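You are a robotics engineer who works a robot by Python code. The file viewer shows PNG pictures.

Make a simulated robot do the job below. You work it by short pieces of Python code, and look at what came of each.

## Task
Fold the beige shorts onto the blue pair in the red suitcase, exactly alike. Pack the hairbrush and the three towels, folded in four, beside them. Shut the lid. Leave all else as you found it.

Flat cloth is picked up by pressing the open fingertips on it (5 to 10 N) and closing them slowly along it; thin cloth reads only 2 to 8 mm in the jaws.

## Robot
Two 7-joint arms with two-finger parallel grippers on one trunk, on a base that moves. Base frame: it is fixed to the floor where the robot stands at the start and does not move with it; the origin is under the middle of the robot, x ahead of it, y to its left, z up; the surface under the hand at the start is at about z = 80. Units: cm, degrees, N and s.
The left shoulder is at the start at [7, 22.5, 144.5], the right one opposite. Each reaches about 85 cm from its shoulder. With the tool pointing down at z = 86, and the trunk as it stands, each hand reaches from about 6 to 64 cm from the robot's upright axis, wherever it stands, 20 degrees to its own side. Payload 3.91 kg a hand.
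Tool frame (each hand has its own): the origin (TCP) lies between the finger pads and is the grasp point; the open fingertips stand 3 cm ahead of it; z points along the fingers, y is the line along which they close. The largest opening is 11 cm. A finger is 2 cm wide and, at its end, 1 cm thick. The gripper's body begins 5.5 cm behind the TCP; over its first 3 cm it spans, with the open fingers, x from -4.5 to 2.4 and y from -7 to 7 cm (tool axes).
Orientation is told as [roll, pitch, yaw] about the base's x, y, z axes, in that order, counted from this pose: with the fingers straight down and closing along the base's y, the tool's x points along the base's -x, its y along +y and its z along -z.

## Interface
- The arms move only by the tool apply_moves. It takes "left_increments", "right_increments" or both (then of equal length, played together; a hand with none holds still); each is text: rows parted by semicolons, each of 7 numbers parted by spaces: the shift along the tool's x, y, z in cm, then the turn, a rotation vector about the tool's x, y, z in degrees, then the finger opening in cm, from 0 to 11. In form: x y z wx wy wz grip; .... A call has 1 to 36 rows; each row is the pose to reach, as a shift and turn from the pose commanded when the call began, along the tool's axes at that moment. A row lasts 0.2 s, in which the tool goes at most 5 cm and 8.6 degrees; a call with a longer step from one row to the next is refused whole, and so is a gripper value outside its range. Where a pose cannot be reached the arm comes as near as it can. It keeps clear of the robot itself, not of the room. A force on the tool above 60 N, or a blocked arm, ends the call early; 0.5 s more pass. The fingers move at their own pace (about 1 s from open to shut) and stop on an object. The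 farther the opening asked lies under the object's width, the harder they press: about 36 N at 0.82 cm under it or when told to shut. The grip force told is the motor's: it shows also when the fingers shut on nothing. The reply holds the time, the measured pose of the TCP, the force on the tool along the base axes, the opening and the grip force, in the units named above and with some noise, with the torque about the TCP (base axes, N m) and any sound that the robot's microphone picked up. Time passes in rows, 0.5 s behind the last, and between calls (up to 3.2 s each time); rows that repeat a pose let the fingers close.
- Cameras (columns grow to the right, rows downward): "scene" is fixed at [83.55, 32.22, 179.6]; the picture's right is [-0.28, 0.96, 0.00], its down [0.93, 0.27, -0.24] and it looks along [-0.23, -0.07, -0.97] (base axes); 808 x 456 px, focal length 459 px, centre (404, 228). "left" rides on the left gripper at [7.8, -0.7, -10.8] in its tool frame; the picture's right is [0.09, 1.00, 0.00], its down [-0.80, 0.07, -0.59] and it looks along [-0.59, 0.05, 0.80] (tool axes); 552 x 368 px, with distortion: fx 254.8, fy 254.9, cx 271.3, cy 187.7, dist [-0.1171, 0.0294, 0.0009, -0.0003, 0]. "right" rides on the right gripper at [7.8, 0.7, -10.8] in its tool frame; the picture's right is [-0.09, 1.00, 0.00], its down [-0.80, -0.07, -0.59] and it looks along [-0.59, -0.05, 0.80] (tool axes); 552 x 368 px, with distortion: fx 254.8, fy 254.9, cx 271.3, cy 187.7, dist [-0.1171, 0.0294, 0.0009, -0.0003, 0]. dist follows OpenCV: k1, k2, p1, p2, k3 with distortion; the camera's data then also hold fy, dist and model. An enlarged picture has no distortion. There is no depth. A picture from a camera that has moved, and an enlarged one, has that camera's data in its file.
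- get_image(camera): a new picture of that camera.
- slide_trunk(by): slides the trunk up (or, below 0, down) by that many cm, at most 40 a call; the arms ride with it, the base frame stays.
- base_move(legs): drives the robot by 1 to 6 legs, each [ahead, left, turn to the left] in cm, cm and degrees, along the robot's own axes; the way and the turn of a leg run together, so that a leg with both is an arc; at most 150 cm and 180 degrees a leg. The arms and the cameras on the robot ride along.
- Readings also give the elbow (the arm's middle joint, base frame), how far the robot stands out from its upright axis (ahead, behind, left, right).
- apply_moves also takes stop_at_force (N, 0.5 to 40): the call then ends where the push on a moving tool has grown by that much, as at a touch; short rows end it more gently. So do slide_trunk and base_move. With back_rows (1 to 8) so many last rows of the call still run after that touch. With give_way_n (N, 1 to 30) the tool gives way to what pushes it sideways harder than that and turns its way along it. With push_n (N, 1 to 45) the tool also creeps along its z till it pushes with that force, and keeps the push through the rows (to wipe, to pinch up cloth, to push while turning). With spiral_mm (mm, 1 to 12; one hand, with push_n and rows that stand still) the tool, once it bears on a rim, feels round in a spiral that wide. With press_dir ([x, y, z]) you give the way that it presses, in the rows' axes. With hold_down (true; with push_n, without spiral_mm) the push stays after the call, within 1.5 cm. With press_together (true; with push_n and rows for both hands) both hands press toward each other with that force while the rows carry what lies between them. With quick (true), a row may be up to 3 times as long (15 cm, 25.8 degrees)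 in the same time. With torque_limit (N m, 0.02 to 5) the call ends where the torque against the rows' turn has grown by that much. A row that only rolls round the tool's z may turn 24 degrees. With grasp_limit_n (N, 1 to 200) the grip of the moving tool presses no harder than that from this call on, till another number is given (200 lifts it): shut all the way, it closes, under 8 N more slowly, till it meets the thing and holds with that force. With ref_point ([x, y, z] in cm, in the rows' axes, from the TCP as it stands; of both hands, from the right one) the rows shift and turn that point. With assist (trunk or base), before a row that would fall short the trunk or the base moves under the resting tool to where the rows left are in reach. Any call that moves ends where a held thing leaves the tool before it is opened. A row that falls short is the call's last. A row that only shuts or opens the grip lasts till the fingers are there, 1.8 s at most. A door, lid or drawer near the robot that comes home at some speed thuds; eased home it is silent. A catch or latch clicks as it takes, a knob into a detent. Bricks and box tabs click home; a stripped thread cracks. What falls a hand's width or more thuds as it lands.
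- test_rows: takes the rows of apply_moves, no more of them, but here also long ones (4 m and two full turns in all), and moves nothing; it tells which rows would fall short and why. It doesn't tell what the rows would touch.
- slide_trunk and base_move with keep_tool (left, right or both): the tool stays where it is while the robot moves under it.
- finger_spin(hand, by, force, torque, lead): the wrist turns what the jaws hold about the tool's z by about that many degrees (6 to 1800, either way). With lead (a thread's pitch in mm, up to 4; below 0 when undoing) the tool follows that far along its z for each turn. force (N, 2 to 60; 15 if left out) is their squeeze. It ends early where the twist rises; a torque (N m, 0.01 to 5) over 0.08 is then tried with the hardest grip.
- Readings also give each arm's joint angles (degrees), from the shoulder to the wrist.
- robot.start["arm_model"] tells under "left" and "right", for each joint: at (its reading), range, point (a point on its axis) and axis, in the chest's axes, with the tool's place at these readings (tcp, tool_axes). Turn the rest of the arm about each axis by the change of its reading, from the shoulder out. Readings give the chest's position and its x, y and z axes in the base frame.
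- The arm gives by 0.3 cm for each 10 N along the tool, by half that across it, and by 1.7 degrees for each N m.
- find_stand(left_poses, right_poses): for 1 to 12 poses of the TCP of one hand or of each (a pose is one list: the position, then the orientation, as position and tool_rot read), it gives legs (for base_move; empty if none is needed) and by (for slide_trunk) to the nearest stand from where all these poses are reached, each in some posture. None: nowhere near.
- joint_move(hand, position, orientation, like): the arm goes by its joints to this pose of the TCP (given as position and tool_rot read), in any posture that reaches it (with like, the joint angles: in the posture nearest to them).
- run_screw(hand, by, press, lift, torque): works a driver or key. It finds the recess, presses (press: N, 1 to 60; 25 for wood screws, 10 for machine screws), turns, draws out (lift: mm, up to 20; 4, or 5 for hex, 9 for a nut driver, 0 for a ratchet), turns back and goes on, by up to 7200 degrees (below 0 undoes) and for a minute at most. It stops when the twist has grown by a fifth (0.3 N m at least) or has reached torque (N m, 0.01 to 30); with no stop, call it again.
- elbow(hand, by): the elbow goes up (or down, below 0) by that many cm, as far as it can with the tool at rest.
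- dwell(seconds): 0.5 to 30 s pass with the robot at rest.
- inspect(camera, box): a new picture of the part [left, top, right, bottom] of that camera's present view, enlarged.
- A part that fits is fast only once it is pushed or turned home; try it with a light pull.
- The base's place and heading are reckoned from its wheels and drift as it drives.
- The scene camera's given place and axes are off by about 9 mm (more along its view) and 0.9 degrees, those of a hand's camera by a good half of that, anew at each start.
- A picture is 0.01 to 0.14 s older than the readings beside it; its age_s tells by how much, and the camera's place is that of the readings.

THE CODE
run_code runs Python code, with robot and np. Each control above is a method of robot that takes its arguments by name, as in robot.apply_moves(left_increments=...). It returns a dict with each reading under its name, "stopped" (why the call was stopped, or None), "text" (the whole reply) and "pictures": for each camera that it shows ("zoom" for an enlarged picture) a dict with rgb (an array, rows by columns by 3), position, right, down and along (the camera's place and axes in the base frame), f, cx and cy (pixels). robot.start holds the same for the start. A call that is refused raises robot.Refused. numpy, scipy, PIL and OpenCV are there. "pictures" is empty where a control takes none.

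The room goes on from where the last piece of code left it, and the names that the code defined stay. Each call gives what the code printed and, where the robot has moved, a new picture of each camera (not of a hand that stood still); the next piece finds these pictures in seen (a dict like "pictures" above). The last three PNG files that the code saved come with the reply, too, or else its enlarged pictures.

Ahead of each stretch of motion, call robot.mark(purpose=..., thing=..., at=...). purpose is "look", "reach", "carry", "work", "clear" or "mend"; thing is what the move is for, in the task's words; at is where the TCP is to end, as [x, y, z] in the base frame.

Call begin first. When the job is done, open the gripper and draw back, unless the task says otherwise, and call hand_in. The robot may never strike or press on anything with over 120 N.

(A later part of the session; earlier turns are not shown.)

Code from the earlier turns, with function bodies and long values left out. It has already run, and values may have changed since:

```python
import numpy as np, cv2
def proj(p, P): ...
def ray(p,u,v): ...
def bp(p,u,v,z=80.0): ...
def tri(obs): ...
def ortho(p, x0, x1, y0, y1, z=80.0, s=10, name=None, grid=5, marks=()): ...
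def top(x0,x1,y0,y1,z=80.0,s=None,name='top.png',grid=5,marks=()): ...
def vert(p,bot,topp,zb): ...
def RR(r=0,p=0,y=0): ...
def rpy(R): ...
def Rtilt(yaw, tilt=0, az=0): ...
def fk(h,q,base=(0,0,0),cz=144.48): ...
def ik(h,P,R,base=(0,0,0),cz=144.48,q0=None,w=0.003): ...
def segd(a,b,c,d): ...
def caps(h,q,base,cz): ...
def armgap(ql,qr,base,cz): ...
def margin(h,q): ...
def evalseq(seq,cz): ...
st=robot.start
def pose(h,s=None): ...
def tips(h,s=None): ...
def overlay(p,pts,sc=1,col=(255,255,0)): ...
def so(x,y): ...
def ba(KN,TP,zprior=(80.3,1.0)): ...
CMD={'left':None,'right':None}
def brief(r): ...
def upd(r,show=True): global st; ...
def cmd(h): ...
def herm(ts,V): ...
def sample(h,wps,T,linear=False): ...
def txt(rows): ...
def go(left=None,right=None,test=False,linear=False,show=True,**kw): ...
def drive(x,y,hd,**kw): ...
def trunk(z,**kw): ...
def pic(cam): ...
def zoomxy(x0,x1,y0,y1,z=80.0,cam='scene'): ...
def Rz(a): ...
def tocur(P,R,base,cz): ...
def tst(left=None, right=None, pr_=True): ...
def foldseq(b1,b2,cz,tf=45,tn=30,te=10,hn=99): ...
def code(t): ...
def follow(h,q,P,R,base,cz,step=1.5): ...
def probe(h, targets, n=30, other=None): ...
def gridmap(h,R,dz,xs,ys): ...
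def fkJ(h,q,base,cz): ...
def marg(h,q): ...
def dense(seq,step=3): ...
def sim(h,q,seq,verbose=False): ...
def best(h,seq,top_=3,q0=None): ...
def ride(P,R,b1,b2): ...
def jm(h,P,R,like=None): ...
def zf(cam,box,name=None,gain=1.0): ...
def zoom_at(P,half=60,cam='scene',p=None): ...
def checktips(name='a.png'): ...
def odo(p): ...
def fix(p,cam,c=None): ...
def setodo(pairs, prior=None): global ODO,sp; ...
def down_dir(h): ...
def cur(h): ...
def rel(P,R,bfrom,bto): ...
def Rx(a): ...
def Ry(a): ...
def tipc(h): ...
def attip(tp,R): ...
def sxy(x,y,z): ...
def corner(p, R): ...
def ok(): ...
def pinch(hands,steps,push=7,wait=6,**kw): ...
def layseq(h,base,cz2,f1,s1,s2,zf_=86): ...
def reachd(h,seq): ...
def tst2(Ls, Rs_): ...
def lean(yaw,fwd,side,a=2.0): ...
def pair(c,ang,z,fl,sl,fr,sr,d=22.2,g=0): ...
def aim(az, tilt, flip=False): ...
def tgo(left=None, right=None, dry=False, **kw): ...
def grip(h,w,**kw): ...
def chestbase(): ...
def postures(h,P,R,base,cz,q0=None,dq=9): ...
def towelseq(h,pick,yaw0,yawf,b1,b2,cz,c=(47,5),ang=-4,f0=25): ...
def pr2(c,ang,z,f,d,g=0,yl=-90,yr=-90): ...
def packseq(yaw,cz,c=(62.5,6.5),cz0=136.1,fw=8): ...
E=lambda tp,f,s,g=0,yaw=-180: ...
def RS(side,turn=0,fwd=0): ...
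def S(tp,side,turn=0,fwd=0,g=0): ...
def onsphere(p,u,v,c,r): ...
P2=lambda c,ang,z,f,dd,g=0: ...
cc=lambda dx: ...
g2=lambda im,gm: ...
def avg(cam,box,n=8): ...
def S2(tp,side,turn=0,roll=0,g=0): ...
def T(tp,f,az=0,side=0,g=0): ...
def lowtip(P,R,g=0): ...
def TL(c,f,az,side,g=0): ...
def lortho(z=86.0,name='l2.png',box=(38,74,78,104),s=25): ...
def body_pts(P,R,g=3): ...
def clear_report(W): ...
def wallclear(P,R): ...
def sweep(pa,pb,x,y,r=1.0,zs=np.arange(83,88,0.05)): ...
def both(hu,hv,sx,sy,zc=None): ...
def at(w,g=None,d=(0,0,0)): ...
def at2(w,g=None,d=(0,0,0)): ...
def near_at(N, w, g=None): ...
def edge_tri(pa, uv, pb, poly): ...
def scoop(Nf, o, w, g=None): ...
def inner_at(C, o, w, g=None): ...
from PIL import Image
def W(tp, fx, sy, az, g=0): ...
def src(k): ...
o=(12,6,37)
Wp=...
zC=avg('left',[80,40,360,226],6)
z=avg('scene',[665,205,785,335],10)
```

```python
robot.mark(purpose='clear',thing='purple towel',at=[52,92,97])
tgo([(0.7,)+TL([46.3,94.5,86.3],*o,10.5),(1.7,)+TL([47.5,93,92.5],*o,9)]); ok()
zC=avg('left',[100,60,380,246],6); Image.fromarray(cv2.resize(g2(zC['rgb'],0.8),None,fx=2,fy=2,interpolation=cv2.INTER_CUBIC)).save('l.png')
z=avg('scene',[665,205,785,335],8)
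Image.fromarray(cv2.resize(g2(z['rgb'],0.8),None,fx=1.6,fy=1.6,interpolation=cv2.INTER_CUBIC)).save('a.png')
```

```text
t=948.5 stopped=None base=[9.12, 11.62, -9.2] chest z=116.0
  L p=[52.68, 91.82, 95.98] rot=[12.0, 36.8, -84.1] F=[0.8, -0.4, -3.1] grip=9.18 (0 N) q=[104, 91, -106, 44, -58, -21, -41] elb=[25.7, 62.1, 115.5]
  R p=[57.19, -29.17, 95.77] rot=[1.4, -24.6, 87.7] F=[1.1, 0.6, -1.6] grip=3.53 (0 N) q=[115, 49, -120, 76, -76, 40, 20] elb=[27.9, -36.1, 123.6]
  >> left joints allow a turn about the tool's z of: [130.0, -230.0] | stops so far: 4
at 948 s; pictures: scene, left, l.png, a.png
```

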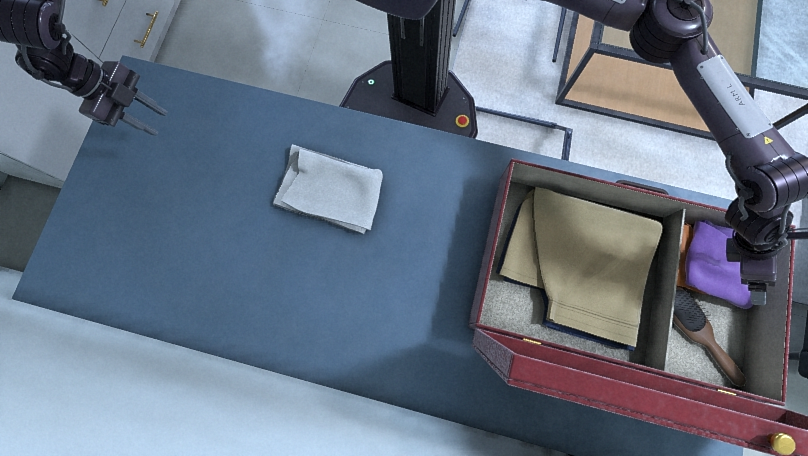

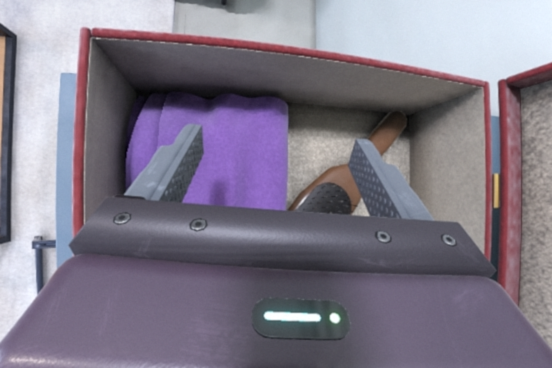

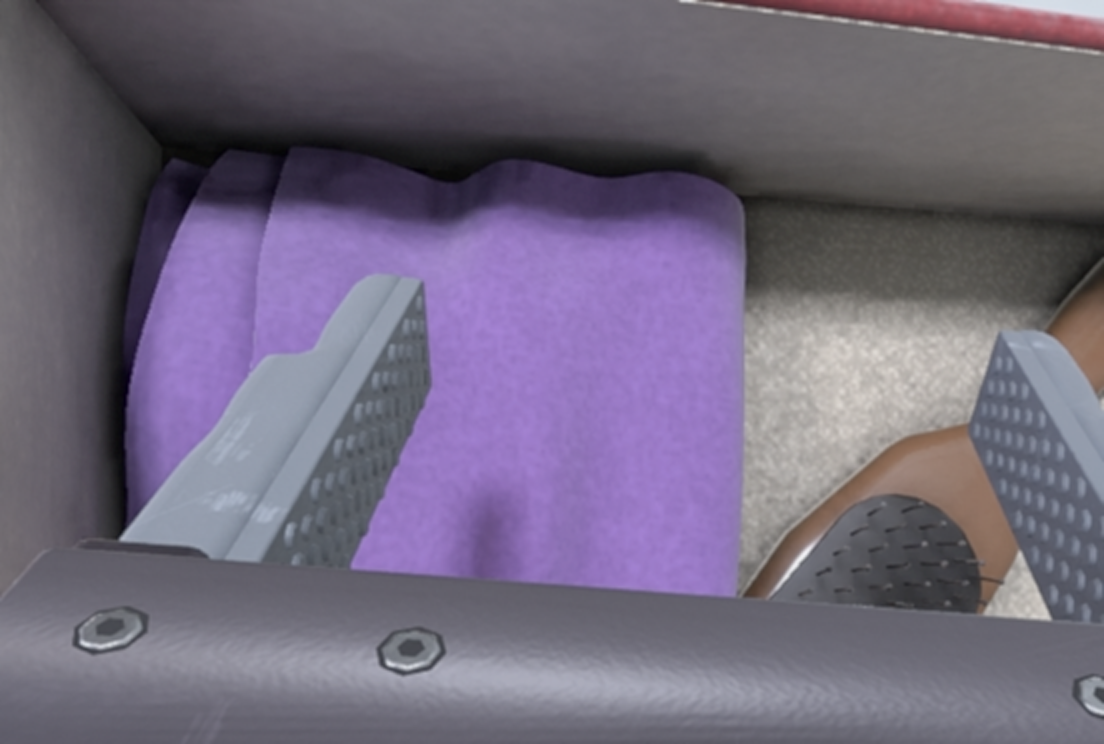

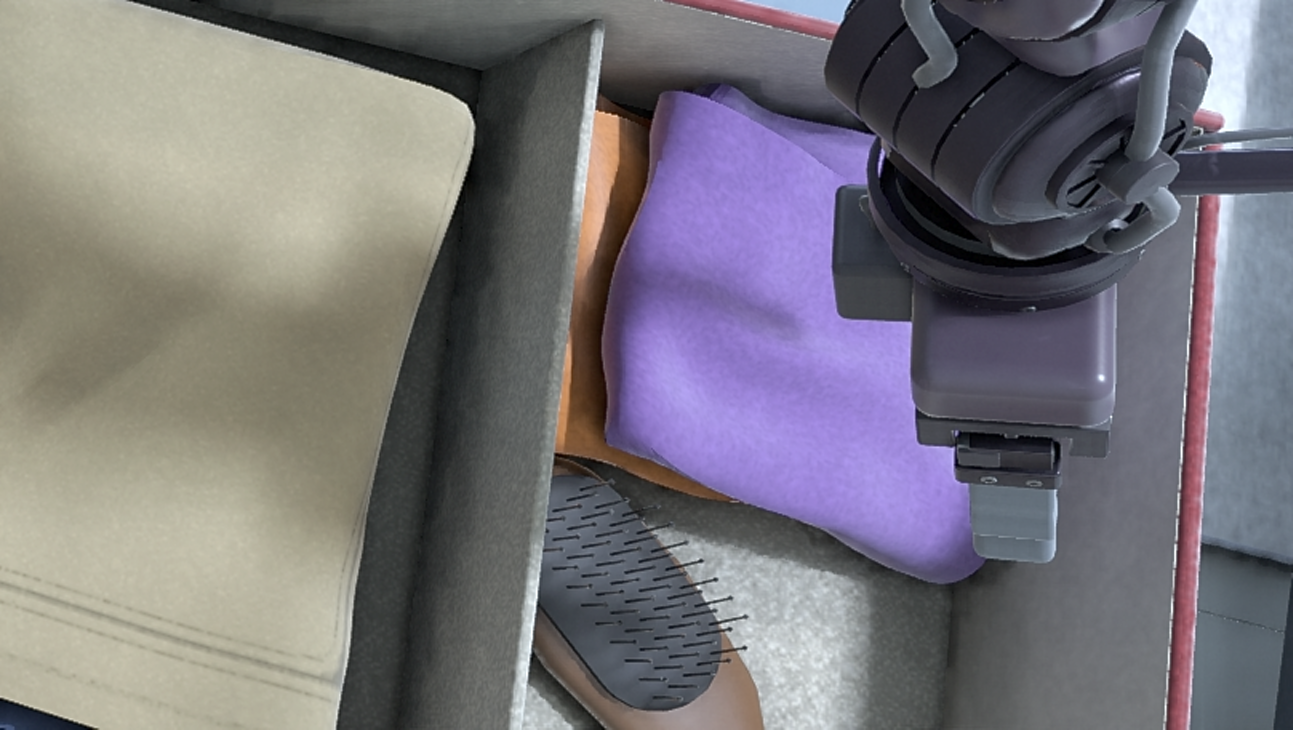

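```python
print([ (j['at'],j['range']) for j in robot.start['arm_model']['left']['joints']] if 'joints' in robot.start['arm_model']['left'] else robot.start['arm_model']['left'])
q0=np.array(st['left_joint angles']); cb=chestbase()
def S_(L_,cz): return [w[:2]+(cb,cz) for w in L_]
P,R=cur('left')[:2]
for cz in (128,131):
    up=[(P+[0,0,cz-116],R)]
    back=[W([56,72,103],12,30,14),W([60,45,101],12,18,38),W([59,16,95],4,12,72),T([57.7,-1.2,88],16,90,6),T([57.7,-1.2,81],16,90,6)]
    out=[T([57.7,3,90],12,90,6),T([58,12,100],5,88,8),W([60,30,108],10,10,65),W([60,55,112],22,20,35),W([54,80,113],25,28,14),T([45,91,113],25,5,20)]
    seq=[cur('left')[:2]+(cb,116.0)]+S_(up+back+out,cz)
    w,Q=sim('left',q0,seq,True); print(cz,w)
```

```text
{'at': [-4.86, -0.8, 19.37, 102.77, 6.17, -97.85, -25.49], 'range': [[-66.0, 170.0], [-23.0, 147.0], [-147.0, 147.0], [2.0, 144.0], [-84.0, 84.0], [-115.0, 115.0], [-172.0, 172.0]], 'point': [[6.65, 15.39, 0.05], [6.65, 22.39, 0.05], [5.91, 22.27, -8.92], [6.06, 22.66, -30.01], [32.95, 32.08, -27.99], [39.66, 35.27, -26.93], [39.68, 35.28, -32.43]], 'axis': [[0.0, -1.0, -0.0008], [0.9966, 0.0001, -0.0823], [0.0823, 0.0132, 0.9965], [0.3316, -0.9433, -0.0149], [-0.1275, -0.0605, 0.99], [0.4302, -0.9028, 0.0003], [-0.0043, -0.0017, 1.0]], 'slides': [False, False, False, False, False, False, False], 'tcp': [39.74, 35.31, -45.93], 'tool_axes': [[-1.0, 0.0003, -0.0043], [0.0003, 1.0, 0.0017], [0.0043, 0.0017, -1.0]]}
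     [52.4 91.9 96.2] [ 107.   91. -103.   43.  -60.  -25.  -45.] 24 j5 elb [ 25.  59. 116.]
     [ 52.4  91.9 108.2] [ 107.   91. -103.   43.  -60.  -25.  -45.] 24 j5 elb [ 25.  59. 128.]
     [ 55.4  70.5 105.5] [ 110.   99. -105.   89.  -80.  -32.    6.] 4 j5 elb [ 21.  59. 127.]
128 (-11.3, 'reach', '16/82')
     [52.4 91.9 96.2] [ 107.   91. -103.   43.  -60.  -25.  -45.] 24 j5 elb [ 25.  59. 116.]
     [ 52.4  91.9 111.2] [ 107.   91. -103.   43.  -60.  -25.  -45.] 24 j5 elb [ 25.  59. 131.]
     [ 55.4  70.5 105.5] [ 108.  100. -109.   89.  -74.  -32.    5.] 10 j5 elb [ 21.  59. 129.]
     [ 59.4  44.1 103.8] [ 111.   73. -119.  108.  -83.  -18.   80.] 1 j5 elb [ 33.  55. 134.]
     [58.8 15.4 97.9] [  94.   25. -109.   92.  -83.   -4.  147.] 1 j5 elb [ 48.  36. 132.]
     [58.  -2.  90.9] [  82.  -23. -132.   30.  -81.   28.  154.] -12 reach elb [ 43.  12. 126.]
131 (-11.9, 'reach', '40/83')
at 948 s; pictures: none, as the robot has not moved
```

```python
for cz in (131,134,137):
  for sd in (0,-4):
    up=[(P+[0,0,cz-116],R)]
    back=[W([58,70,103],18,32,12),W([60,45,99],18,16,34),W([59,16,91],8,6,70),T([57.7,-1.2,85.5],13,90,sd),T([57.7,-1.2,81],16,90,sd)]
    out=[T([57.7,2,89],6,90,sd-2),T([58,10,100],-8,88,-8),W([60,30,108],25,0,65),W([60,55,112],35,18,35),W([54,80,113],40,22,14),T([45,91,113],42,4,12)]
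    seq=[cur('left')[:2]+(cb,116.0)]+S_(up+back+out,cz)
    w,Q=sim('left',q0,seq,sd==0); print(cz,sd,w)
```

```text
[52.4 91.9 96.2] [ 107.   91. -103.   43.  -60.  -25.  -45.] 24 j5 elb [ 25.  59. 116.]
     [ 52.4  91.9 111.2] [ 107.   91. -103.   43.  -60.  -25.  -45.] 24 j5 elb [ 25.  59. 131.]
     [ 57.1  68.5 105.4] [ 108.  101. -111.   95.  -68.  -35.    3.] 16 j5 elb [ 20.  59. 129.]
     [ 59.1  44.2 101.7] [ 105.   79. -116.  113.  -75.  -25.   72.] 9 j5 elb [ 31.  57. 132.]
     [58.6 15.7 94. ] [  88.   31. -108.   96.  -75.  -13.  143.] 9 j5 elb [ 47.  39. 129.]
     [57.7 -1.9 88.4] [  77.  -14. -109.   40.  -82.   -2.  156.] 2 j5 elb [ 45.  16. 124.]
     [57.7 -2.  83.9] [  73.  -23. -136.   25.  -74.   20.  158.] -14 reach elb [ 42.  12. 122.]
131 0 (-14.0, 'reach', '43/83')
131 -4 (-3.8, 'torso', '43/83')
     [52.4 91.9 96.2] [ 107.   91. -103.   43.  -60.  -25.  -45.] 24 j5 elb [ 25.  59. 116.]
     [ 52.4  91.9 114.2] [ 107.   91. -103.   43.  -60.  -25.  -45.] 24 j5 elb [ 25.  59. 134.]
     [ 57.1  68.5 105.4] [ 106.  101. -115.   94.  -61.  -35.    3.] 23 j5 elb [ 20.  59. 132.]
     [ 59.1  44.2 101.7] [ 103.   78. -120.  111.  -69.  -27.   71.] 15 j5 elb [ 31.  57. 135.]
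     [58.6 15.7 94. ] [  84.   30. -109.   93.  -71.  -15.  142.] 13 j5 elb [ 47.  38. 131.]
     [57.7 -1.9 88.4] [  72.  -17. -111.   32.  -79.   -3.  152.] 1 torso elb [ 43.  14. 125.]
134 0 (-12.3, 'reach', '43/84')
134 -4 (-15.3, 'reach', '44/84')
     [52.4 91.9 96.2] [ 107.   91. -103.   43.  -60.  -25.  -45.] 24 j5 elb [ 25.  59. 116.]
     [ 52.4  91.9 117.2] [ 107.   91. -103.   43.  -60.  -25.  -45.] 24 j5 elb [ 25.  59. 137.]
     [ 57.1  68.5 105.4] [ 103.   99. -119.   93.  -55.  -34.    3.] 28 j3 elb [ 21.  59. 135.]
     [ 59.1  44.2 101.7] [ 100.   76. -122.  109.  -63.  -28.   70.] 21 j5 elb [ 32.  56. 138.]
     [58.6 15.7 94. ] [  81.   29. -110.   89.  -68.  -17.  139.] 16 j5 elb [ 47.  38. 132.]
     [57.7 -1.9 88.4] [  67.  -23. -112.   19.  -76.   -3.  146.] -6 torso elb [ 41.  12. 126.]
137 0 (-16.0, 'reach', '44/85')
137 -4 (-10.6, 'reach', '44/85')
at 948 s; pictures: none, as the robot has not moved
```

```python
for cz in (127,129,131):
  for sd in (-5,-8,-11):
    up=[(P+[0,0,cz-116],R)]
    back=[W([58,70,102],22,32,12),W([60,45,98],24,16,34),W([59,16,90],16,4,70),T([57.7,-1.2,85],12,90,sd-2),T([57.7,-1.5,81],15,90,sd),T([57.7,-2.2,81],17,90,sd)]
    seq=[cur('left')[:2]+(cb,116.0)]+S_(up+back,cz)
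    w,Q=sim('left',q0,seq,False); print(cz,sd,w,Q[-1].round(0))
```

```text
127 -5 (-2.0, 'torso', '41/42') [  76.  -21. -115.   34.  -82.   -3.  159.]
127 -8 (0.0, 'torso', '41/42') [  76.  -19. -114.   39.  -82.   -7.  163.]
127 -11 (0.0, 'j7', '37/42') [  74.  -17. -109.   42.  -83.  -16.  165.]
129 -5 (-10.4, 'reach', '43/44') [  71.  -23. -113.   27.  -81.   -6.  155.]
129 -8 (-2.7, 'torso', '43/44') [  73.  -21. -115.   34.  -80.   -8.  161.]
129 -11 (-1.0, 'torso', '43/44') [  73.  -19. -113.   39.  -79.  -13.  164.]
131 -5 (-13.2, 'reach', '44/45') [  65.  -23. -101.   15.  -80.  -20.  145.]
131 -8 (-6.0, 'torso', '44/45') [  68.  -23. -113.   27.  -78.  -11.  156.]
131 -11 (-3.8, 'torso', '44/45') [  70.  -21. -115.   33.  -77.  -13.  161.]
at 948 s; pictures: none, as the robot has not moved
```

```python
print(cb)
def cb_turn(d):
    b=np.array(st['robot x, y, heading'],float); c=np.array(cb[:2])-b[:2]; c=Rz(d)[:2,:2]@c
    return (b[0]+c[0],b[1]+c[1],cb[2]+d)
def turned(P,R,d):
    b=np.array([9.12,11.62,0]); return b+Rz(d)@(P-b),Rz(d)@R
for d in (-12,-16):
  c2=cb_turn(d)
  for cz in (128,131):
    S2_=lambda L_,z_:[w[:2]+(c2,z_) for w in L_]
    P2,R2=turned(P+[0,0,cz-116],R,d)
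    back=[W([63,45,99],22,20,34),W([59,16,90],12,6,70),T([57.7,-1.2,85],12,90,0),T([57.7,-1.5,81],15,90,0),T([57.7,-2.2,81],17,90,0)]
    out=[T([57.7,2,89],6,90,-2),T([59,10,101],-8,86,-12),W([63,30,110],32,0,62),W([62,55,113],42,18,35),W([54,80,114],45,22,14),T([44,91,114],45,3,12)]
    ins=[T([44,91,104],45,3,10),T([52,91,98],38,2,20),T([60.5,91,87.5],28,0,31)]
    seq=[cur('left')[:2]+(cb,116.0),(P+[0,0,cz-116],R,cb,cz),(P2,R2,c2,cz)]+S2_(back+out,cz)+S2_([ins[0]],cz-10)+S2_(ins[1:],cz-10)
    w,Q=sim('left',q0,seq,cz==131 and d==-16); print(d,cz,w,Q[-1].round(0))
```

```text
(8.26, 8.21, -9.2)
-12 128 (-12.6, 'reach', '62/100') [ 130.   92. -112.  131.  -84.  -16.  120.]
-12 131 (0.0, 'j7', '50/101') [ 112.  102. -137.   36.  -29.   10.  -37.]
-16 128 (-12.1, 'reach', '61/101') [ 161.   87. -147.  132.  -84.  -13.  135.]
     [52.4 91.9 96.2] [ 107.   91. -103.   43.  -60.  -25.  -45.] 24 j5 elb [ 25.  59. 116.]
     [ 52.4  91.9 111.2] [ 107.   91. -103.   43.  -60.  -25.  -45.] 24 j5 elb [ 25.  59. 131.]
     [ 72.8  76.9 111.2] [ 107.   91. -103.   43.  -60.  -25.  -45.] 24 j5 elb [ 37.  52. 131.]
     [ 61.9  44.  101.6] [ 112.  107. -119.  116.  -78.  -37.   63.] 6 j5 elb [ 30.  55. 128.]
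     [58.4 15.7 92.9] [  96.   53. -122.  111.  -67.  -19.  151.] 17 j5 elb [ 51.  38. 132.]
     [57.7 -1.8 87.9] [  82.   13. -112.   68.  -76.   -0.  172.] 0 j7 elb [ 52.  18. 126.]
     [57.7 -2.3 83.9] [  77.    6. -116.   56.  -75.    1.  169.] 3 j7 elb [ 50.  15. 123.]
     [57.7 -3.1 83.9] [  76.    2. -117.   51.  -77.    2.  168.] 4 j7 elb [ 49.  13. 123.]
     [57.6  1.7 92. ] [ 78.  29. -97.  85. -82. -12. 172.] 0 j7 elb [ 53.  26. 125.]
     [ 58.4  10.5 103.9] [ 86.  63. -88. 119. -79. -12. 165.] 5 j5 elb [ 48.  43. 130.]
     [ 61.4  30.  112.5] [ 99. 100. -87. 133. -82. -20. 117.] 2 j5 elb [ 33.  54. 131.]
     [ 60.   54.3 115.1] [101. 136. -86. 123. -63. -21.  31.] 11 j2 elb [ 15.  55. 127.]
     [ 51.9  79.2 116. ] [ 94. 142. -84.  82. -50.   8. -28.] 5 j2 elb [ 11.  54. 130.]
     [ 41.9  90.4 116.1] [ 79. 129. -90.  38. -52.  44. -50.] 18 j2 elb [ 18.  55. 134.]
     [ 41.9  90.5 106.1] [ 77. 127. -92.  34. -52.  48. -49.] 20 j2 elb [ 19.  56. 125.]
     [ 50.2  90.1 100.2] [ 87. 123. -95.  43. -46.  24. -48.] 24 j2 elb [ 21.  56. 122.]
     [59.1 89.6 89.8] [ 110.  106. -133.   33.  -30.   11.  -40.] 14 j3 elb [ 30.  55. 117.]
-16 131 (0.0, 'j7', '43/102') [ 110.  106. -133.   33.  -30.   11.  -40.]
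at 948 s; pictures: none, as the robot has not moved
```

```python
d=-13; c2=cb_turn(d); cz=130
S2_=lambda L_,z_:[w[:2]+(c2,z_) for w in L_]
pre=[W([56,68,101],20,30,12),W([54,44,98],20,14,40),W([53,27,94],12,6,70)]
P2,R2=turned(pre[-1][0],pre[-1][1],d)
back=[T([57.7,-1.2,86],12,81,0),T([57.7,-1.5,81],15,81,0),T([57.7,-2.2,81],17,81,0)]
out=[T([57.7,3,88],6,80,-2),T([58.5,9,95],0,78,-6)]
out2=[W([63,30,112],24,4,55),W([62,55,114],32,24,30),W([54,80,114],36,28,12),T([44,91,114],36,3,18)]
ins=[T([44,91,104.5],36,3,16),T([52,91,98],34,4,22),T([60.5,91,87.5],28,5,31)]
seq=[cur('left')[:2]+(cb,116.0),(P+[0,0,cz-116],R,cb,cz)]+S_(pre,cz)+[(P2,R2,c2,cz)]+S2_(back+out,cz)+[(out[-1][0]+[0,0,9],out[-1][1],c2,cz+9)]+S2_(out2,cz+9)+S2_(ins[:1],cz-1)+S2_(ins[1:2],cz-7)+S2_(ins[2:],116.0)
w,Q=sim('left',q0,seq,True); print(w)
Pr,Rr_=cur('right')[:2]; print(turned(Pr+[0,0,cz-116],Rr_,d)[0], turned(np.array(st['right_elbow'])+[0,0,cz-116],Rr_,d)[0])
ps=pic('scene')
for uv in ((100,62),(150,45),(172,5),(60,185),(0,160)):
    print(uv,[bp(ps,*uv,zz).round(0).tolist() for zz in (0,85)])
```

```text
[52.4 91.9 96.2] [ 107.   91. -103.   43.  -60.  -25.  -45.] 24 j5 elb [ 25.  59. 116.]
     [ 52.4  91.9 110.2] [ 107.   91. -103.   43.  -60.  -25.  -45.] 24 j5 elb [ 25.  59. 130.]
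     [ 55.   66.6 103.4] [ 109.  107. -112.  102.  -66.  -36.    3.] 18 j5 elb [ 17.  59. 127.]
     [ 53.   43.3 100.7] [ 110.   91. -121.  127.  -77.  -30.   80.] 7 j5 elb [ 25.  59. 130.]
     [52.4 26.7 96.9] [ 101.   56. -118.  123.  -73.  -19.  143.] 11 j5 elb [ 40.  50. 133.]
     [54.7 16.6 96.9] [ 101.   56. -118.  123.  -73.  -19.  143.] 11 j5 elb [ 48.  42. 133.]
     [57.6 -1.8 88.9] [  85.    9. -113.   69.  -77.    0.  165.] 7 j5 elb [ 51.  18. 127.]
     [57.6 -2.3 83.9] [  79.    2. -118.   57.  -75.    0.  162.] 9 j5 elb [ 49.  15. 123.]
     [57.6 -3.1 83.9] [  78.   -2. -119.   52.  -76.    2.  161.] 8 j5 elb [ 48.  13. 123.]
     [57.5  2.7 91. ] [  88.   25. -112.   88.  -73.   -4.  166.] 6 j7 elb [ 52.  26. 128.]
     [58.2  9.1 98. ] [  96.   45. -109.  107.  -73.   -6.  161.] 11 j7 elb [ 51.  37. 132.]
     [ 58.2   9.1 107. ] [  96.   45. -109.  107.  -73.   -6.  161.] 11 j7 elb [ 51.  37. 141.]
     [ 61.8  29.8 114.7] [ 113.   87. -113.  125.  -80.  -21.  112.] 4 j5 elb [ 37.  53. 140.]
     [ 60.4  54.  116.3] [ 113.  124. -104.  118.  -71.  -37.   29.] 13 j5 elb [ 19.  56. 133.]
     [ 52.2  78.9 116.1] [106. 138. -96.  86. -49. -11. -36.] 9 j2 elb [ 12.  54. 133.]
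     [ 42.3  90.2 116.3] [ 94. 129. -92.  48. -55.  18. -57.] 18 j2 elb [ 16.  56. 138.]
     [ 42.3  90.2 106.8] [ 92. 127. -91.  44. -57.  21. -57.] 20 j2 elb [ 17.  56. 128.]
     [ 50.4  90.  100.3] [ 96. 120. -94.  47. -51.   9. -52.] 27 j2 elb [ 20.  57. 122.]
     [59.2 89.5 89.8] [ 102.  106. -112.   41.  -41.   -1.  -43.] 31 j4 elb [ 28.  56. 114.]
(0.1, 'j5', '67/101')
[ 46.78221551 -38.93795212 109.77      ] [ 16.6840055  -39.10152029 137.6       ]
(100, 62) [[10.0, -130.0, 0.0], [44.0, -53.0, 85.0]]
(150, 45) [[-4.0, -112.0, 0.0], [37.0, -44.0, 85.0]]
(172, 5) [[-26.0, -111.0, 0.0], [25.0, -43.0, 85.0]]
(60, 185) [[67.0, -121.0, 0.0], [74.0, -48.0, 85.0]]
(0, 160) [[64.0, -150.0, 0.0], [73.0, -64.0, 85.0]]
at 948 s; pictures: none, as the robot has not moved
```

```python
robot.mark(purpose='reach',thing='grey towel',at=[54.7,16.6,97])
trunk(130); ok()
pre=[W([56,68,101],20,30,12,7),W([54,44,98],20,14,40,6.4),W([53,27,94],12,6,70,6.2)]
tgo([(t,)+x for t,x in zip((1.4,2.8,4.0),pre)]); ok()
z=avg('scene',[665,205,785,335],10)
Image.fromarray(cv2.resize(g2(z['rgb'],0.8),None,fx=1.6,fy=1.6,interpolation=cv2.INTER_CUBIC)).save('a.png')
r=robot.base_move(legs=[[0,0,-13]]); CMD['left']=CMD['right']=None; upd(r)
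pl=pic('left'); ortho(pl,46,68,-8,22,81.5,32,'oa.png',1,())
```

```text
t=950.8 stopped=None base=[9.12, 11.62, -9.2] chest z=129.9
  L p=[52.67, 91.74, 109.91] rot=[11.8, 36.8, -84.6] F=[1.6, -0.7, -1.1] grip=9.18 (0 N) q=[107, 90, -109, 43, -58, -20, -42] elb=[26.0, 62.1, 129.5]
  R p=[57.19, -29.18, 109.64] rot=[1.4, -24.6, 87.7] F=[0.9, 0.0, -0.9] grip=3.53 (0 N) q=[115, 50, -120, 77, -76, 40, 21] elb=[27.9, -36.2, 137.5]
  >> stops so far: 4
t=955.4 stopped=None base=[9.12, 11.62, -9.2] chest z=130.0
  L p=[52.56, 26.64, 97.29] rot=[9.6, -8.9, -21.2] F=[2.4, -0.8, -1.0] grip=6.34 (0 N) q=[100, 57, -118, 123, -71, -18, 143] elb=[40.7, 53.8, 131.9]
  R p=[57.2, -29.13, 109.78] rot=[1.3, -24.6, 87.8] F=[1.5, -0.7, -0.8] grip=3.53 (0 N) q=[115, 50, -120, 78, -76, 40, 21] elb=[27.8, -36.2, 137.6]
  >> left joints allow a turn about the tool's z of: [330.0, -20.0] | stops so far: 4
t=957.2 stopped=None base=[8.85, 11.29, -22.0] chest z=129.8
  L p=[54.93, 16.34, 97.27] rot=[9.5, -8.8, -34.1] F=[0.4, -2.0, -2.9] grip=6.34 (0 N) q=[101, 55, -117, 127, -74, -18, 149] elb=[49.8, 44.7, 132.4]
  R p=[46.77, -38.89, 109.67] rot=[1.4, -24.6, 74.7] F=[1.4, -0.3, -1.9] grip=3.53 (0 N) q=[117, 54, -120, 81, -77, 39, 20] elb=[14.4, -40.0, 137.3]
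  >> stops so far: 4
at 957 s; pictures: scene, right, left, a.png, oa.png
```

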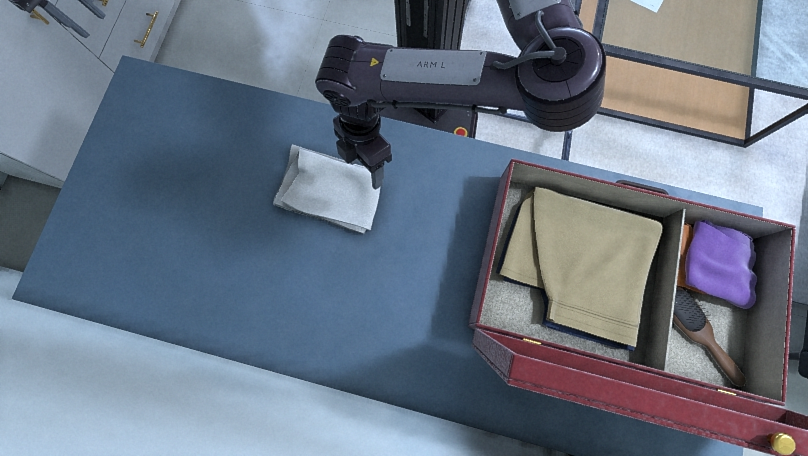

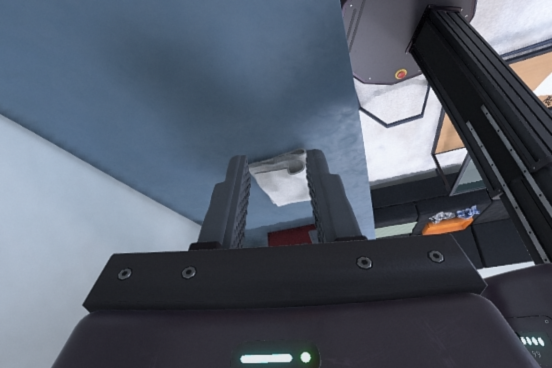

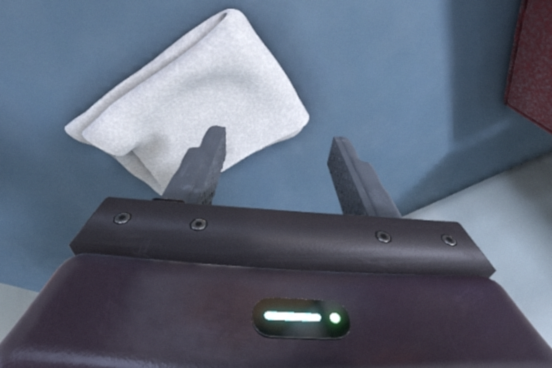

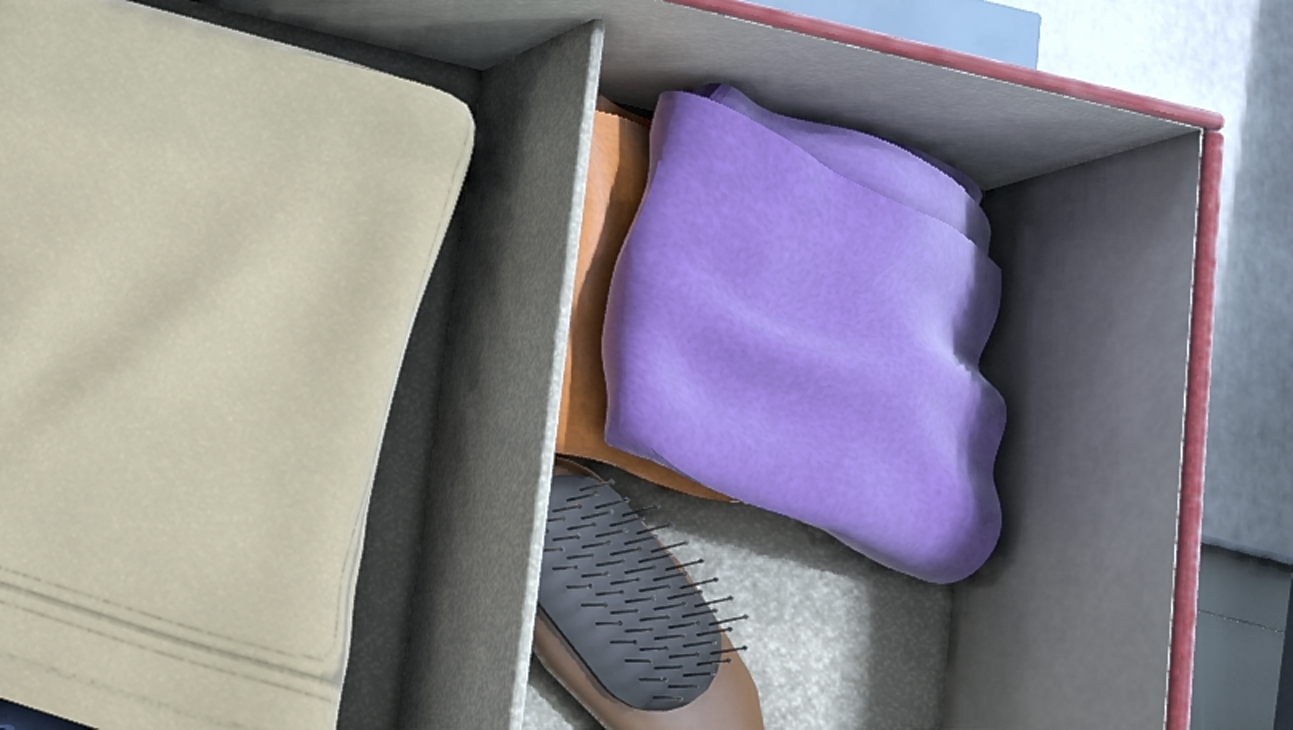

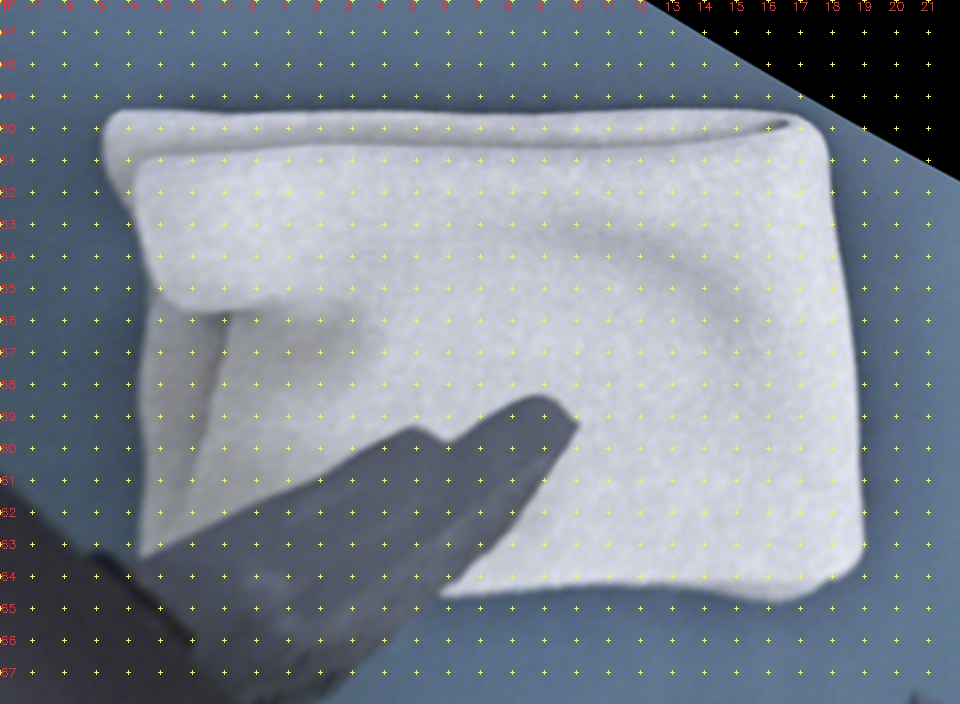

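```python
robot.mark(purpose='reach',thing='grey towel',at=[58,-2.1,84])
tgo([(1.0,)+T([57,6,90],10,70,0,6.0),(2.0,)+T([58,-1.3,84.3],14,81,0,6.0)]); ok()
pl=pic('left'); ortho(pl,48,68,-9,9,81.2,45,'oa.png',1,())
zl=avg('left',[140,40,420,226],4); Image.fromarray(cv2.resize(zl['rgb'],None,fx=2,fy=2,interpolation=cv2.INTER_CUBIC)).save('l.png')
print(tips('left').round(2))
```

```text
t=959.4 stopped=None base=[8.89, 11.24, -22.0] chest z=129.8
  L p=[58.03, -2.09, 87.34] rot=[13.9, -0.1, -8.7] F=[1.1, -0.1, -0.5] grip=6.05 (0 N) q=[85, 6, -116, 70, -76, 1, 169] elb=[52.0, 19.8, 126.2]
  R p=[46.88, -39.17, 109.76] rot=[1.2, -24.6, 74.6] F=[1.6, -0.9, -3.3] grip=3.53 (0 N) q=[117, 54, -120, 81, -77, 39, 21] elb=[14.3, -40.0, 137.4]
  >> left joints allow a turn about the tool's z of: [350.0, -10.0] | stops so far: 4
[[58.69 -4.43 83.7 ]
 [56.71 -4.13 83.7 ]
 [56.57 -5.09 83.46]
 [58.54 -5.39 83.46]
 [59.58  1.37 85.16]
 [57.6   1.68 85.15]
 [57.74  2.64 85.39]
 [59.72  2.33 85.4 ]]
at 959 s; pictures: scene, left, oa.png, l.png
```

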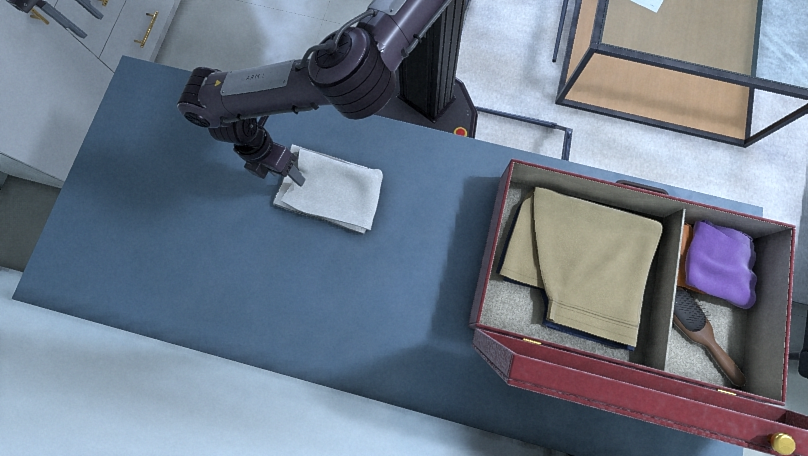

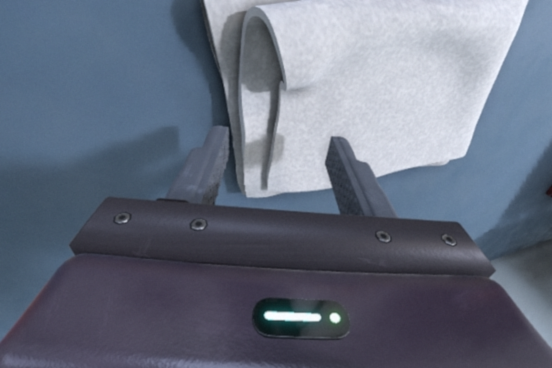

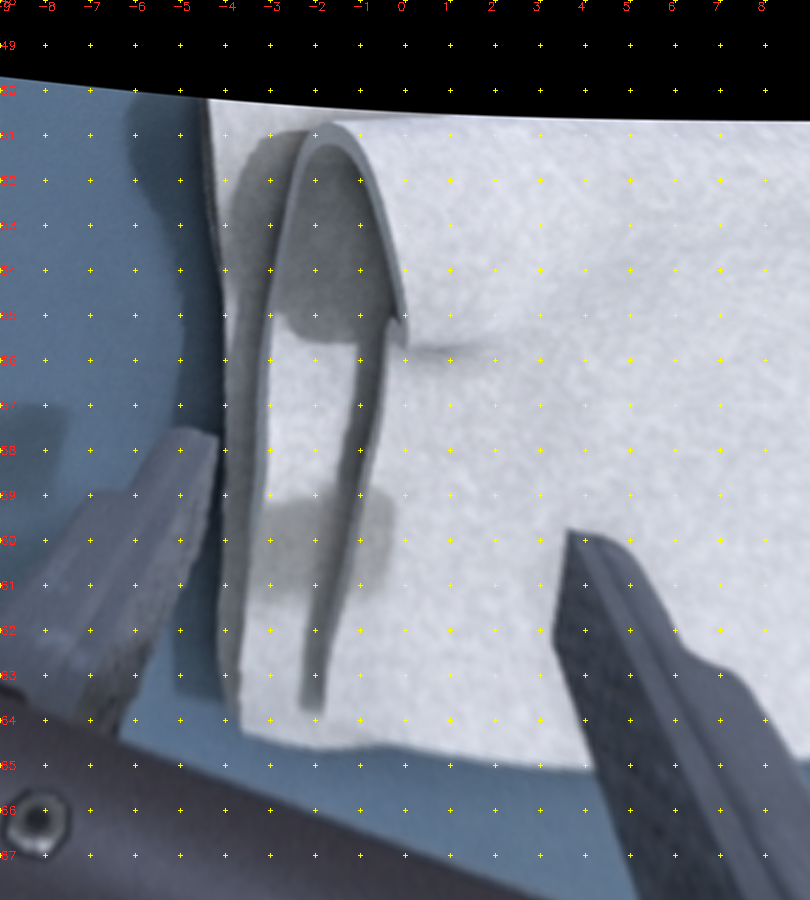

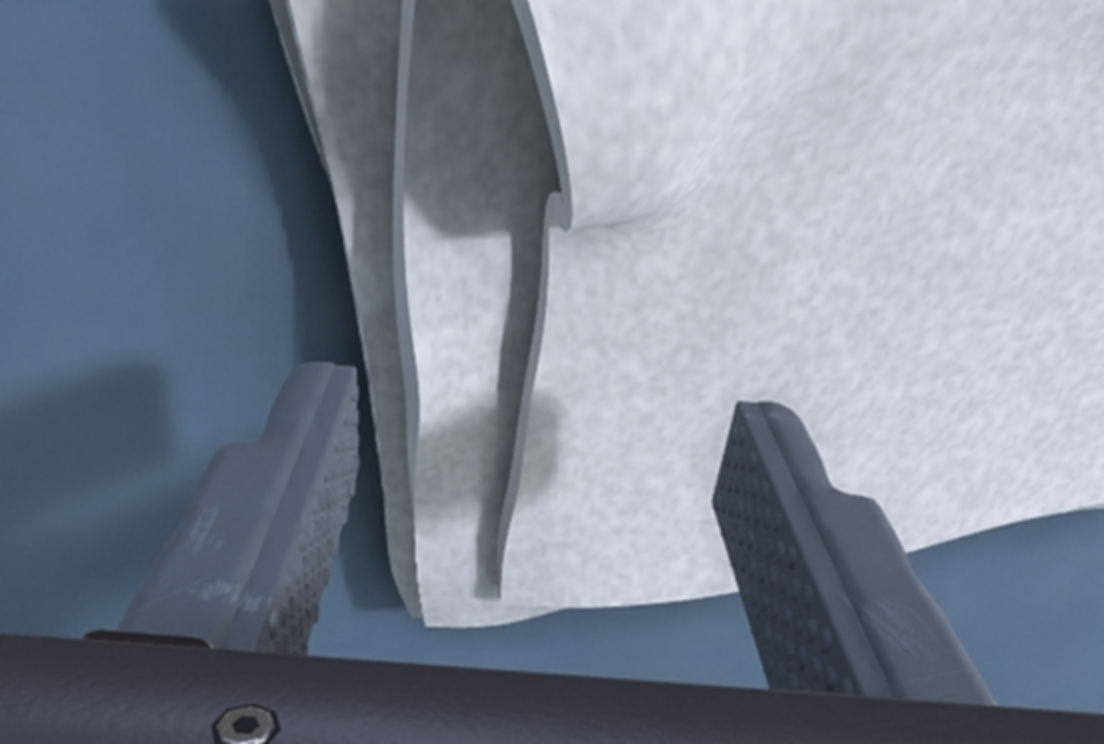

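```python
def sc(N,f,w,g=None): return scoop(N,(f,81,-1),w,g)
W0=[(0.5,)+sc([57.7,-4.85,82.6],14,6.3),(1.3,)+sc([57.7,-4.8,80.3],14,6.3)]
W1=[(0.9,)+sc([57.7,-4.55,80.2],15,4.8),(1.8,)+sc([57.8,-3.9,80.25],19,3.5),(2.7,)+sc([57.9,-3.3,80.33],23,2.5),(3.3,)+sc([57.95,-3.0,80.6],24,1.7),(3.5,)+sc([57.95,-3.0,80.65],24,1.6,0),(4.3,)+sc([57.95,-3.0,80.7],24,1.5,0)]
cb=chestbase(); cz=st['chest position'][2]
w,Q=sim('left',np.array(st['left_joint angles']),[cur('left')[:2]+(cb,cz)]+[(x[1],x[2],cb,cz) for x in W0+W1],True); print(w)
tgo([(x[0],)+x[1:] for x in W0]+[(x[0]+1.4,)+x[1:] for x in W1],dry=True,linear=True)
```

```text
[57.9 -2.  87.2] [  84.    6. -117.   70.  -76.    1.  168.] 4 j7 elb [ 53.  17. 126.]
     [58.  -2.5 86.3] [  83.    5. -117.   68.  -75.   -0.  168.] 4 j7 elb [ 52.  16. 125.]
     [58.  -2.5 84. ] [  81.    4. -119.   65.  -73.   -1.  167.] 5 j7 elb [ 52.  16. 124.]
     [57.9 -3.  83.7] [  80.    1. -119.   62.  -74.    0.  167.] 5 j7 elb [ 51.  15. 124.]
     [57.8 -3.2 83.7] [  79.   -3. -121.   56.  -77.    2.  166.] 6 j7 elb [ 50.  12. 123.]
     [57.8 -3.3 83.6] [  78.   -8. -123.   49.  -80.    3.  164.] 4 j5 elb [ 49.  10. 123.]
     [57.8 -3.4 83.7] [  77.  -10. -124.   47.  -81.    4.  164.] 3 j5 elb [ 48.  10. 122.]
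     [57.8 -3.5 83.7] [  77.  -10. -124.   47.  -81.    4.  164.] 3 j5 elb [ 48.  10. 122.]
     [57.8 -3.5 83.7] [  77.  -10. -124.   47.  -81.    4.  164.] 3 j5 elb [ 48.  10. 122.]
(3.0, 'j5', '8/9')
5.7 s every row is in reach
at 959 s; pictures: scene
```

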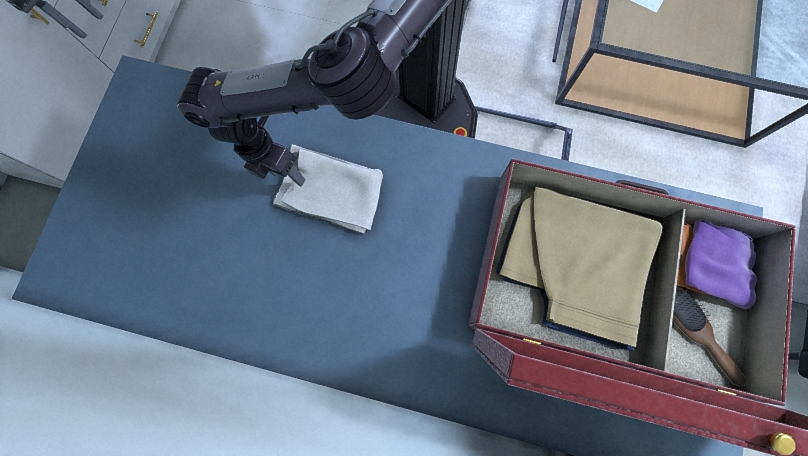

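```python
tgo(W0); ok()
print(tips('left').round(2)[[0,3,4]],st['left_ft_force'])
tgo(W1[:3],linear=True); ok()
print(tips('left').round(2)[[0,3,4]],st['left_ft_force'])
zl=avg('left',[170,30,400,215],4); Image.fromarray(cv2.resize(zl['rgb'],None,fx=2,fy=2,interpolation=cv2.INTER_CUBIC)).save('l.png')
zs=avg('scene',[255,135,335,225],4); Image.fromarray(zs['rgb']).save('z.png')
```

```text
t=961.9 stopped=None base=[8.89, 11.24, -22.0] chest z=129.7
  L p=[57.64, -2.5, 84.49] rot=[13.9, -1.0, -8.4] F=[2.2, -2.6, -1.6] grip=6.34 (0 N) q=[83, 3, -118, 67, -73, 0, 170] elb=[51.4, 18.6, 124.8]
  R p=[46.85, -39.12, 109.75] rot=[1.2, -24.7, 74.6] F=[1.6, -0.6, -3.4] grip=3.53 (0 N) q=[117, 54, -120, 81, -77, 39, 20] elb=[14.3, -40.0, 137.3]
  >> left joints allow a turn about the tool's z of: [350.0, -10.0] | stops so far: 4
[[58.35 -4.99 80.83]
 [58.21 -5.95 80.59]
 [59.22  1.11 82.36]] [2.2, -2.6, -1.6]
t=965.1 stopped=None base=[8.89, 11.24, -22.0] chest z=129.7
  L p=[57.44, -3.29, 84.03] rot=[23.4, -0.9, -8.4] F=[0.9, -0.7, -0.3] grip=2.30 (1 N) q=[79, -9, -122, 50, -80, 4, 166] elb=[48.1, 13.2, 123.1]
  R p=[46.87, -39.16, 109.75] rot=[1.2, -24.6, 74.6] F=[1.7, -1.1, -1.9] grip=3.53 (0 N) q=[117, 54, -120, 81, -77, 39, 21] elb=[14.3, -40.0, 137.3]
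  >> left joints allow a turn about the tool's z of: [340.0, -10.0] | stops so far: 4
[[58.5  -3.31 80.84]
 [58.37 -4.22 80.44]
 [58.79 -1.22 81.75]] [0.9, -0.7, -0.3]
at 965 s; pictures: scene, left, l.png, z.png
```

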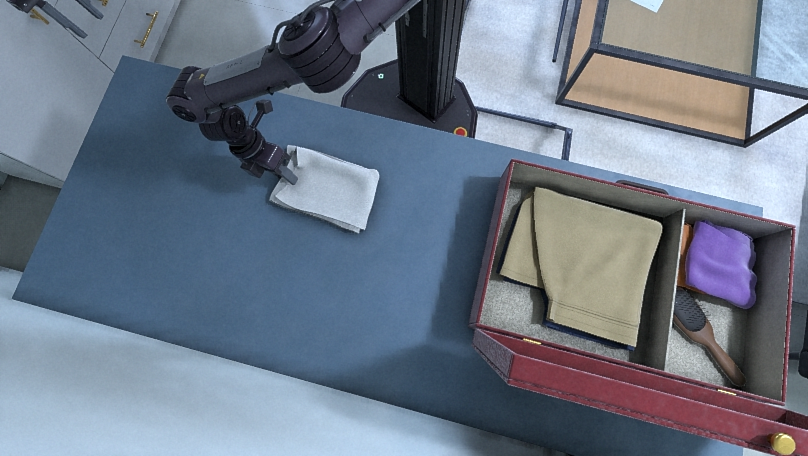

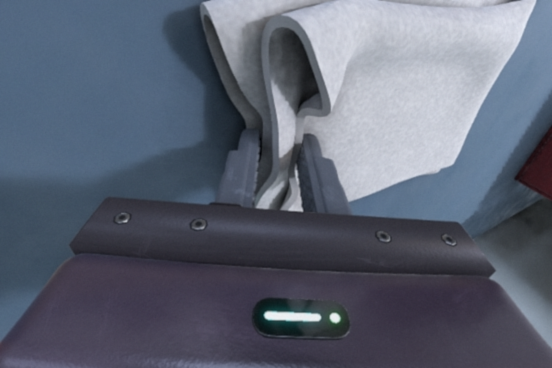

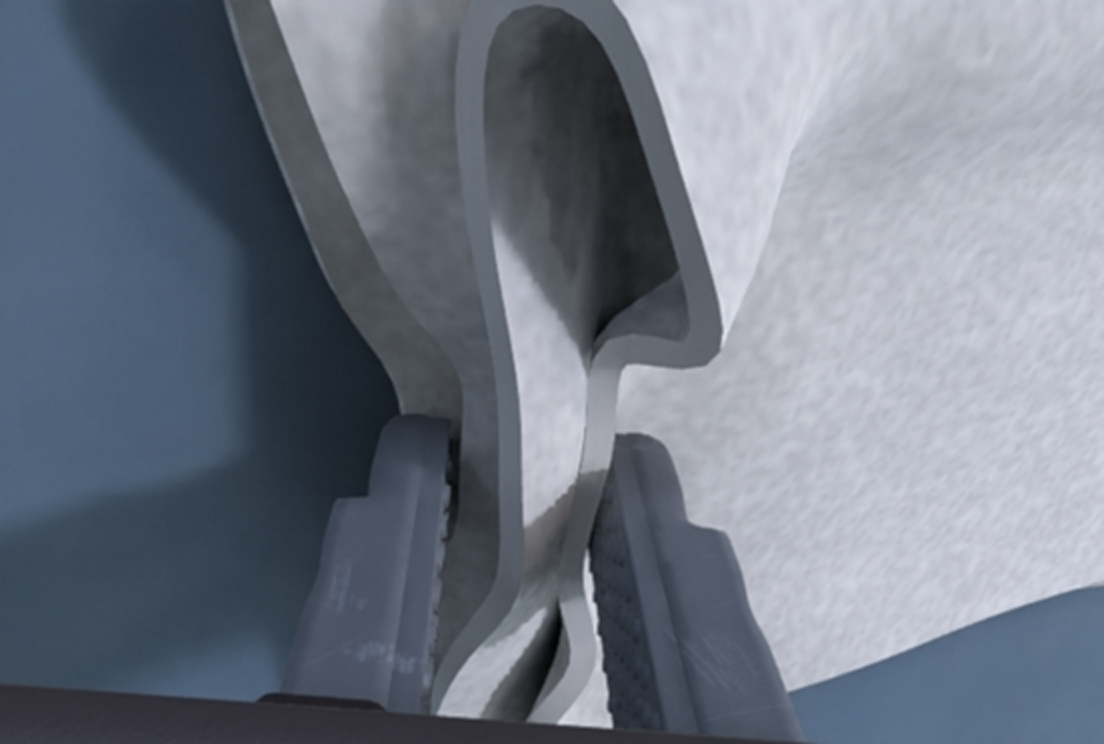

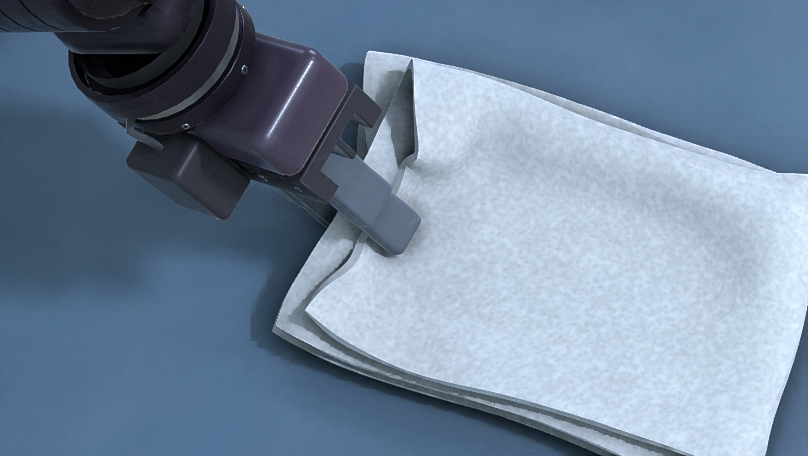

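```python
print(CMD['left'][0],pose('left')[0])
CMD['left']=None
def sci(I,f,w,g=None):
    # I: middle of the inner (far) finger's inner tip edge
    o_=(f,81,-1); R=T([0,0,0],*o_)[1]; yh=R[:,1]*np.sign(R[1,1]); return T(np.array(I,float)-yh*w/2,*o_,w if g is None else g)
I0=tips('left')[4:6].mean(0); print(I0)
Wq=[(0.6,)+sci(I0+[0,0,0.0],17,3.0),(1.5,)+sci(I0+[0,0,-0.05],11,5.1),(2.1,)+sci(I0+[0,0,-0.3],14,5.1)]
for x in Wq:
    P_,R_,g_=x[1:]; print(np.round([P_+R_@[0,s_*g_/2,3] for s_ in(-1,1)],2).tolist())
tgo(Wq,linear=True); ok()
print(tips('left').round(2)[[0,1,3,4]],st['left_ft_force'])
zl=avg('left',[170,30,400,215],4); Image.fromarray(cv2.resize(zl['rgb'],None,fx=2,fy=2,interpolation=cv2.INTER_CUBIC)).save('l.png')
```

```text
[57.84060614 -3.31242403 83.57943349] [57.44 -3.29 84.03]
[57.8039139  -1.07251168 81.73373952]
[[57.37, -3.91, 80.86], [57.8, -1.07, 81.73]]
[[57.04, -6.02, 80.71], [57.8, -1.07, 81.68]]
[[57.05, -5.96, 80.2], [57.8, -1.07, 81.43]]
t=967.6 stopped=None base=[8.89, 11.24, -22.0] chest z=129.7
  L p=[57.08, -4.15, 83.82] rot=[13.2, -1.2, -9.2] F=[2.2, -1.3, -0.1] grip=5.22 (0 N) q=[81, 1, -118, 63, -72, -1, 168] elb=[50.7, 17.5, 123.9]
  R p=[46.78, -39.02, 109.74] rot=[1.2, -24.6, 74.6] F=[2.4, -1.1, -2.0] grip=3.53 (0 N) q=[117, 54, -120, 82, -77, 39, 21] elb=[14.2, -40.1, 137.3]
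  >> left joints allow a turn about the tool's z of: [350.0, -20.0] | stops so far: 4
[[57.84 -6.15 80.32]
 [55.87 -5.83 80.28]
 [57.69 -7.12 80.1 ]
 [58.63 -1.13 81.52]] [2.2, -1.3, -0.1]
at 968 s; pictures: scene, left, l.png
```

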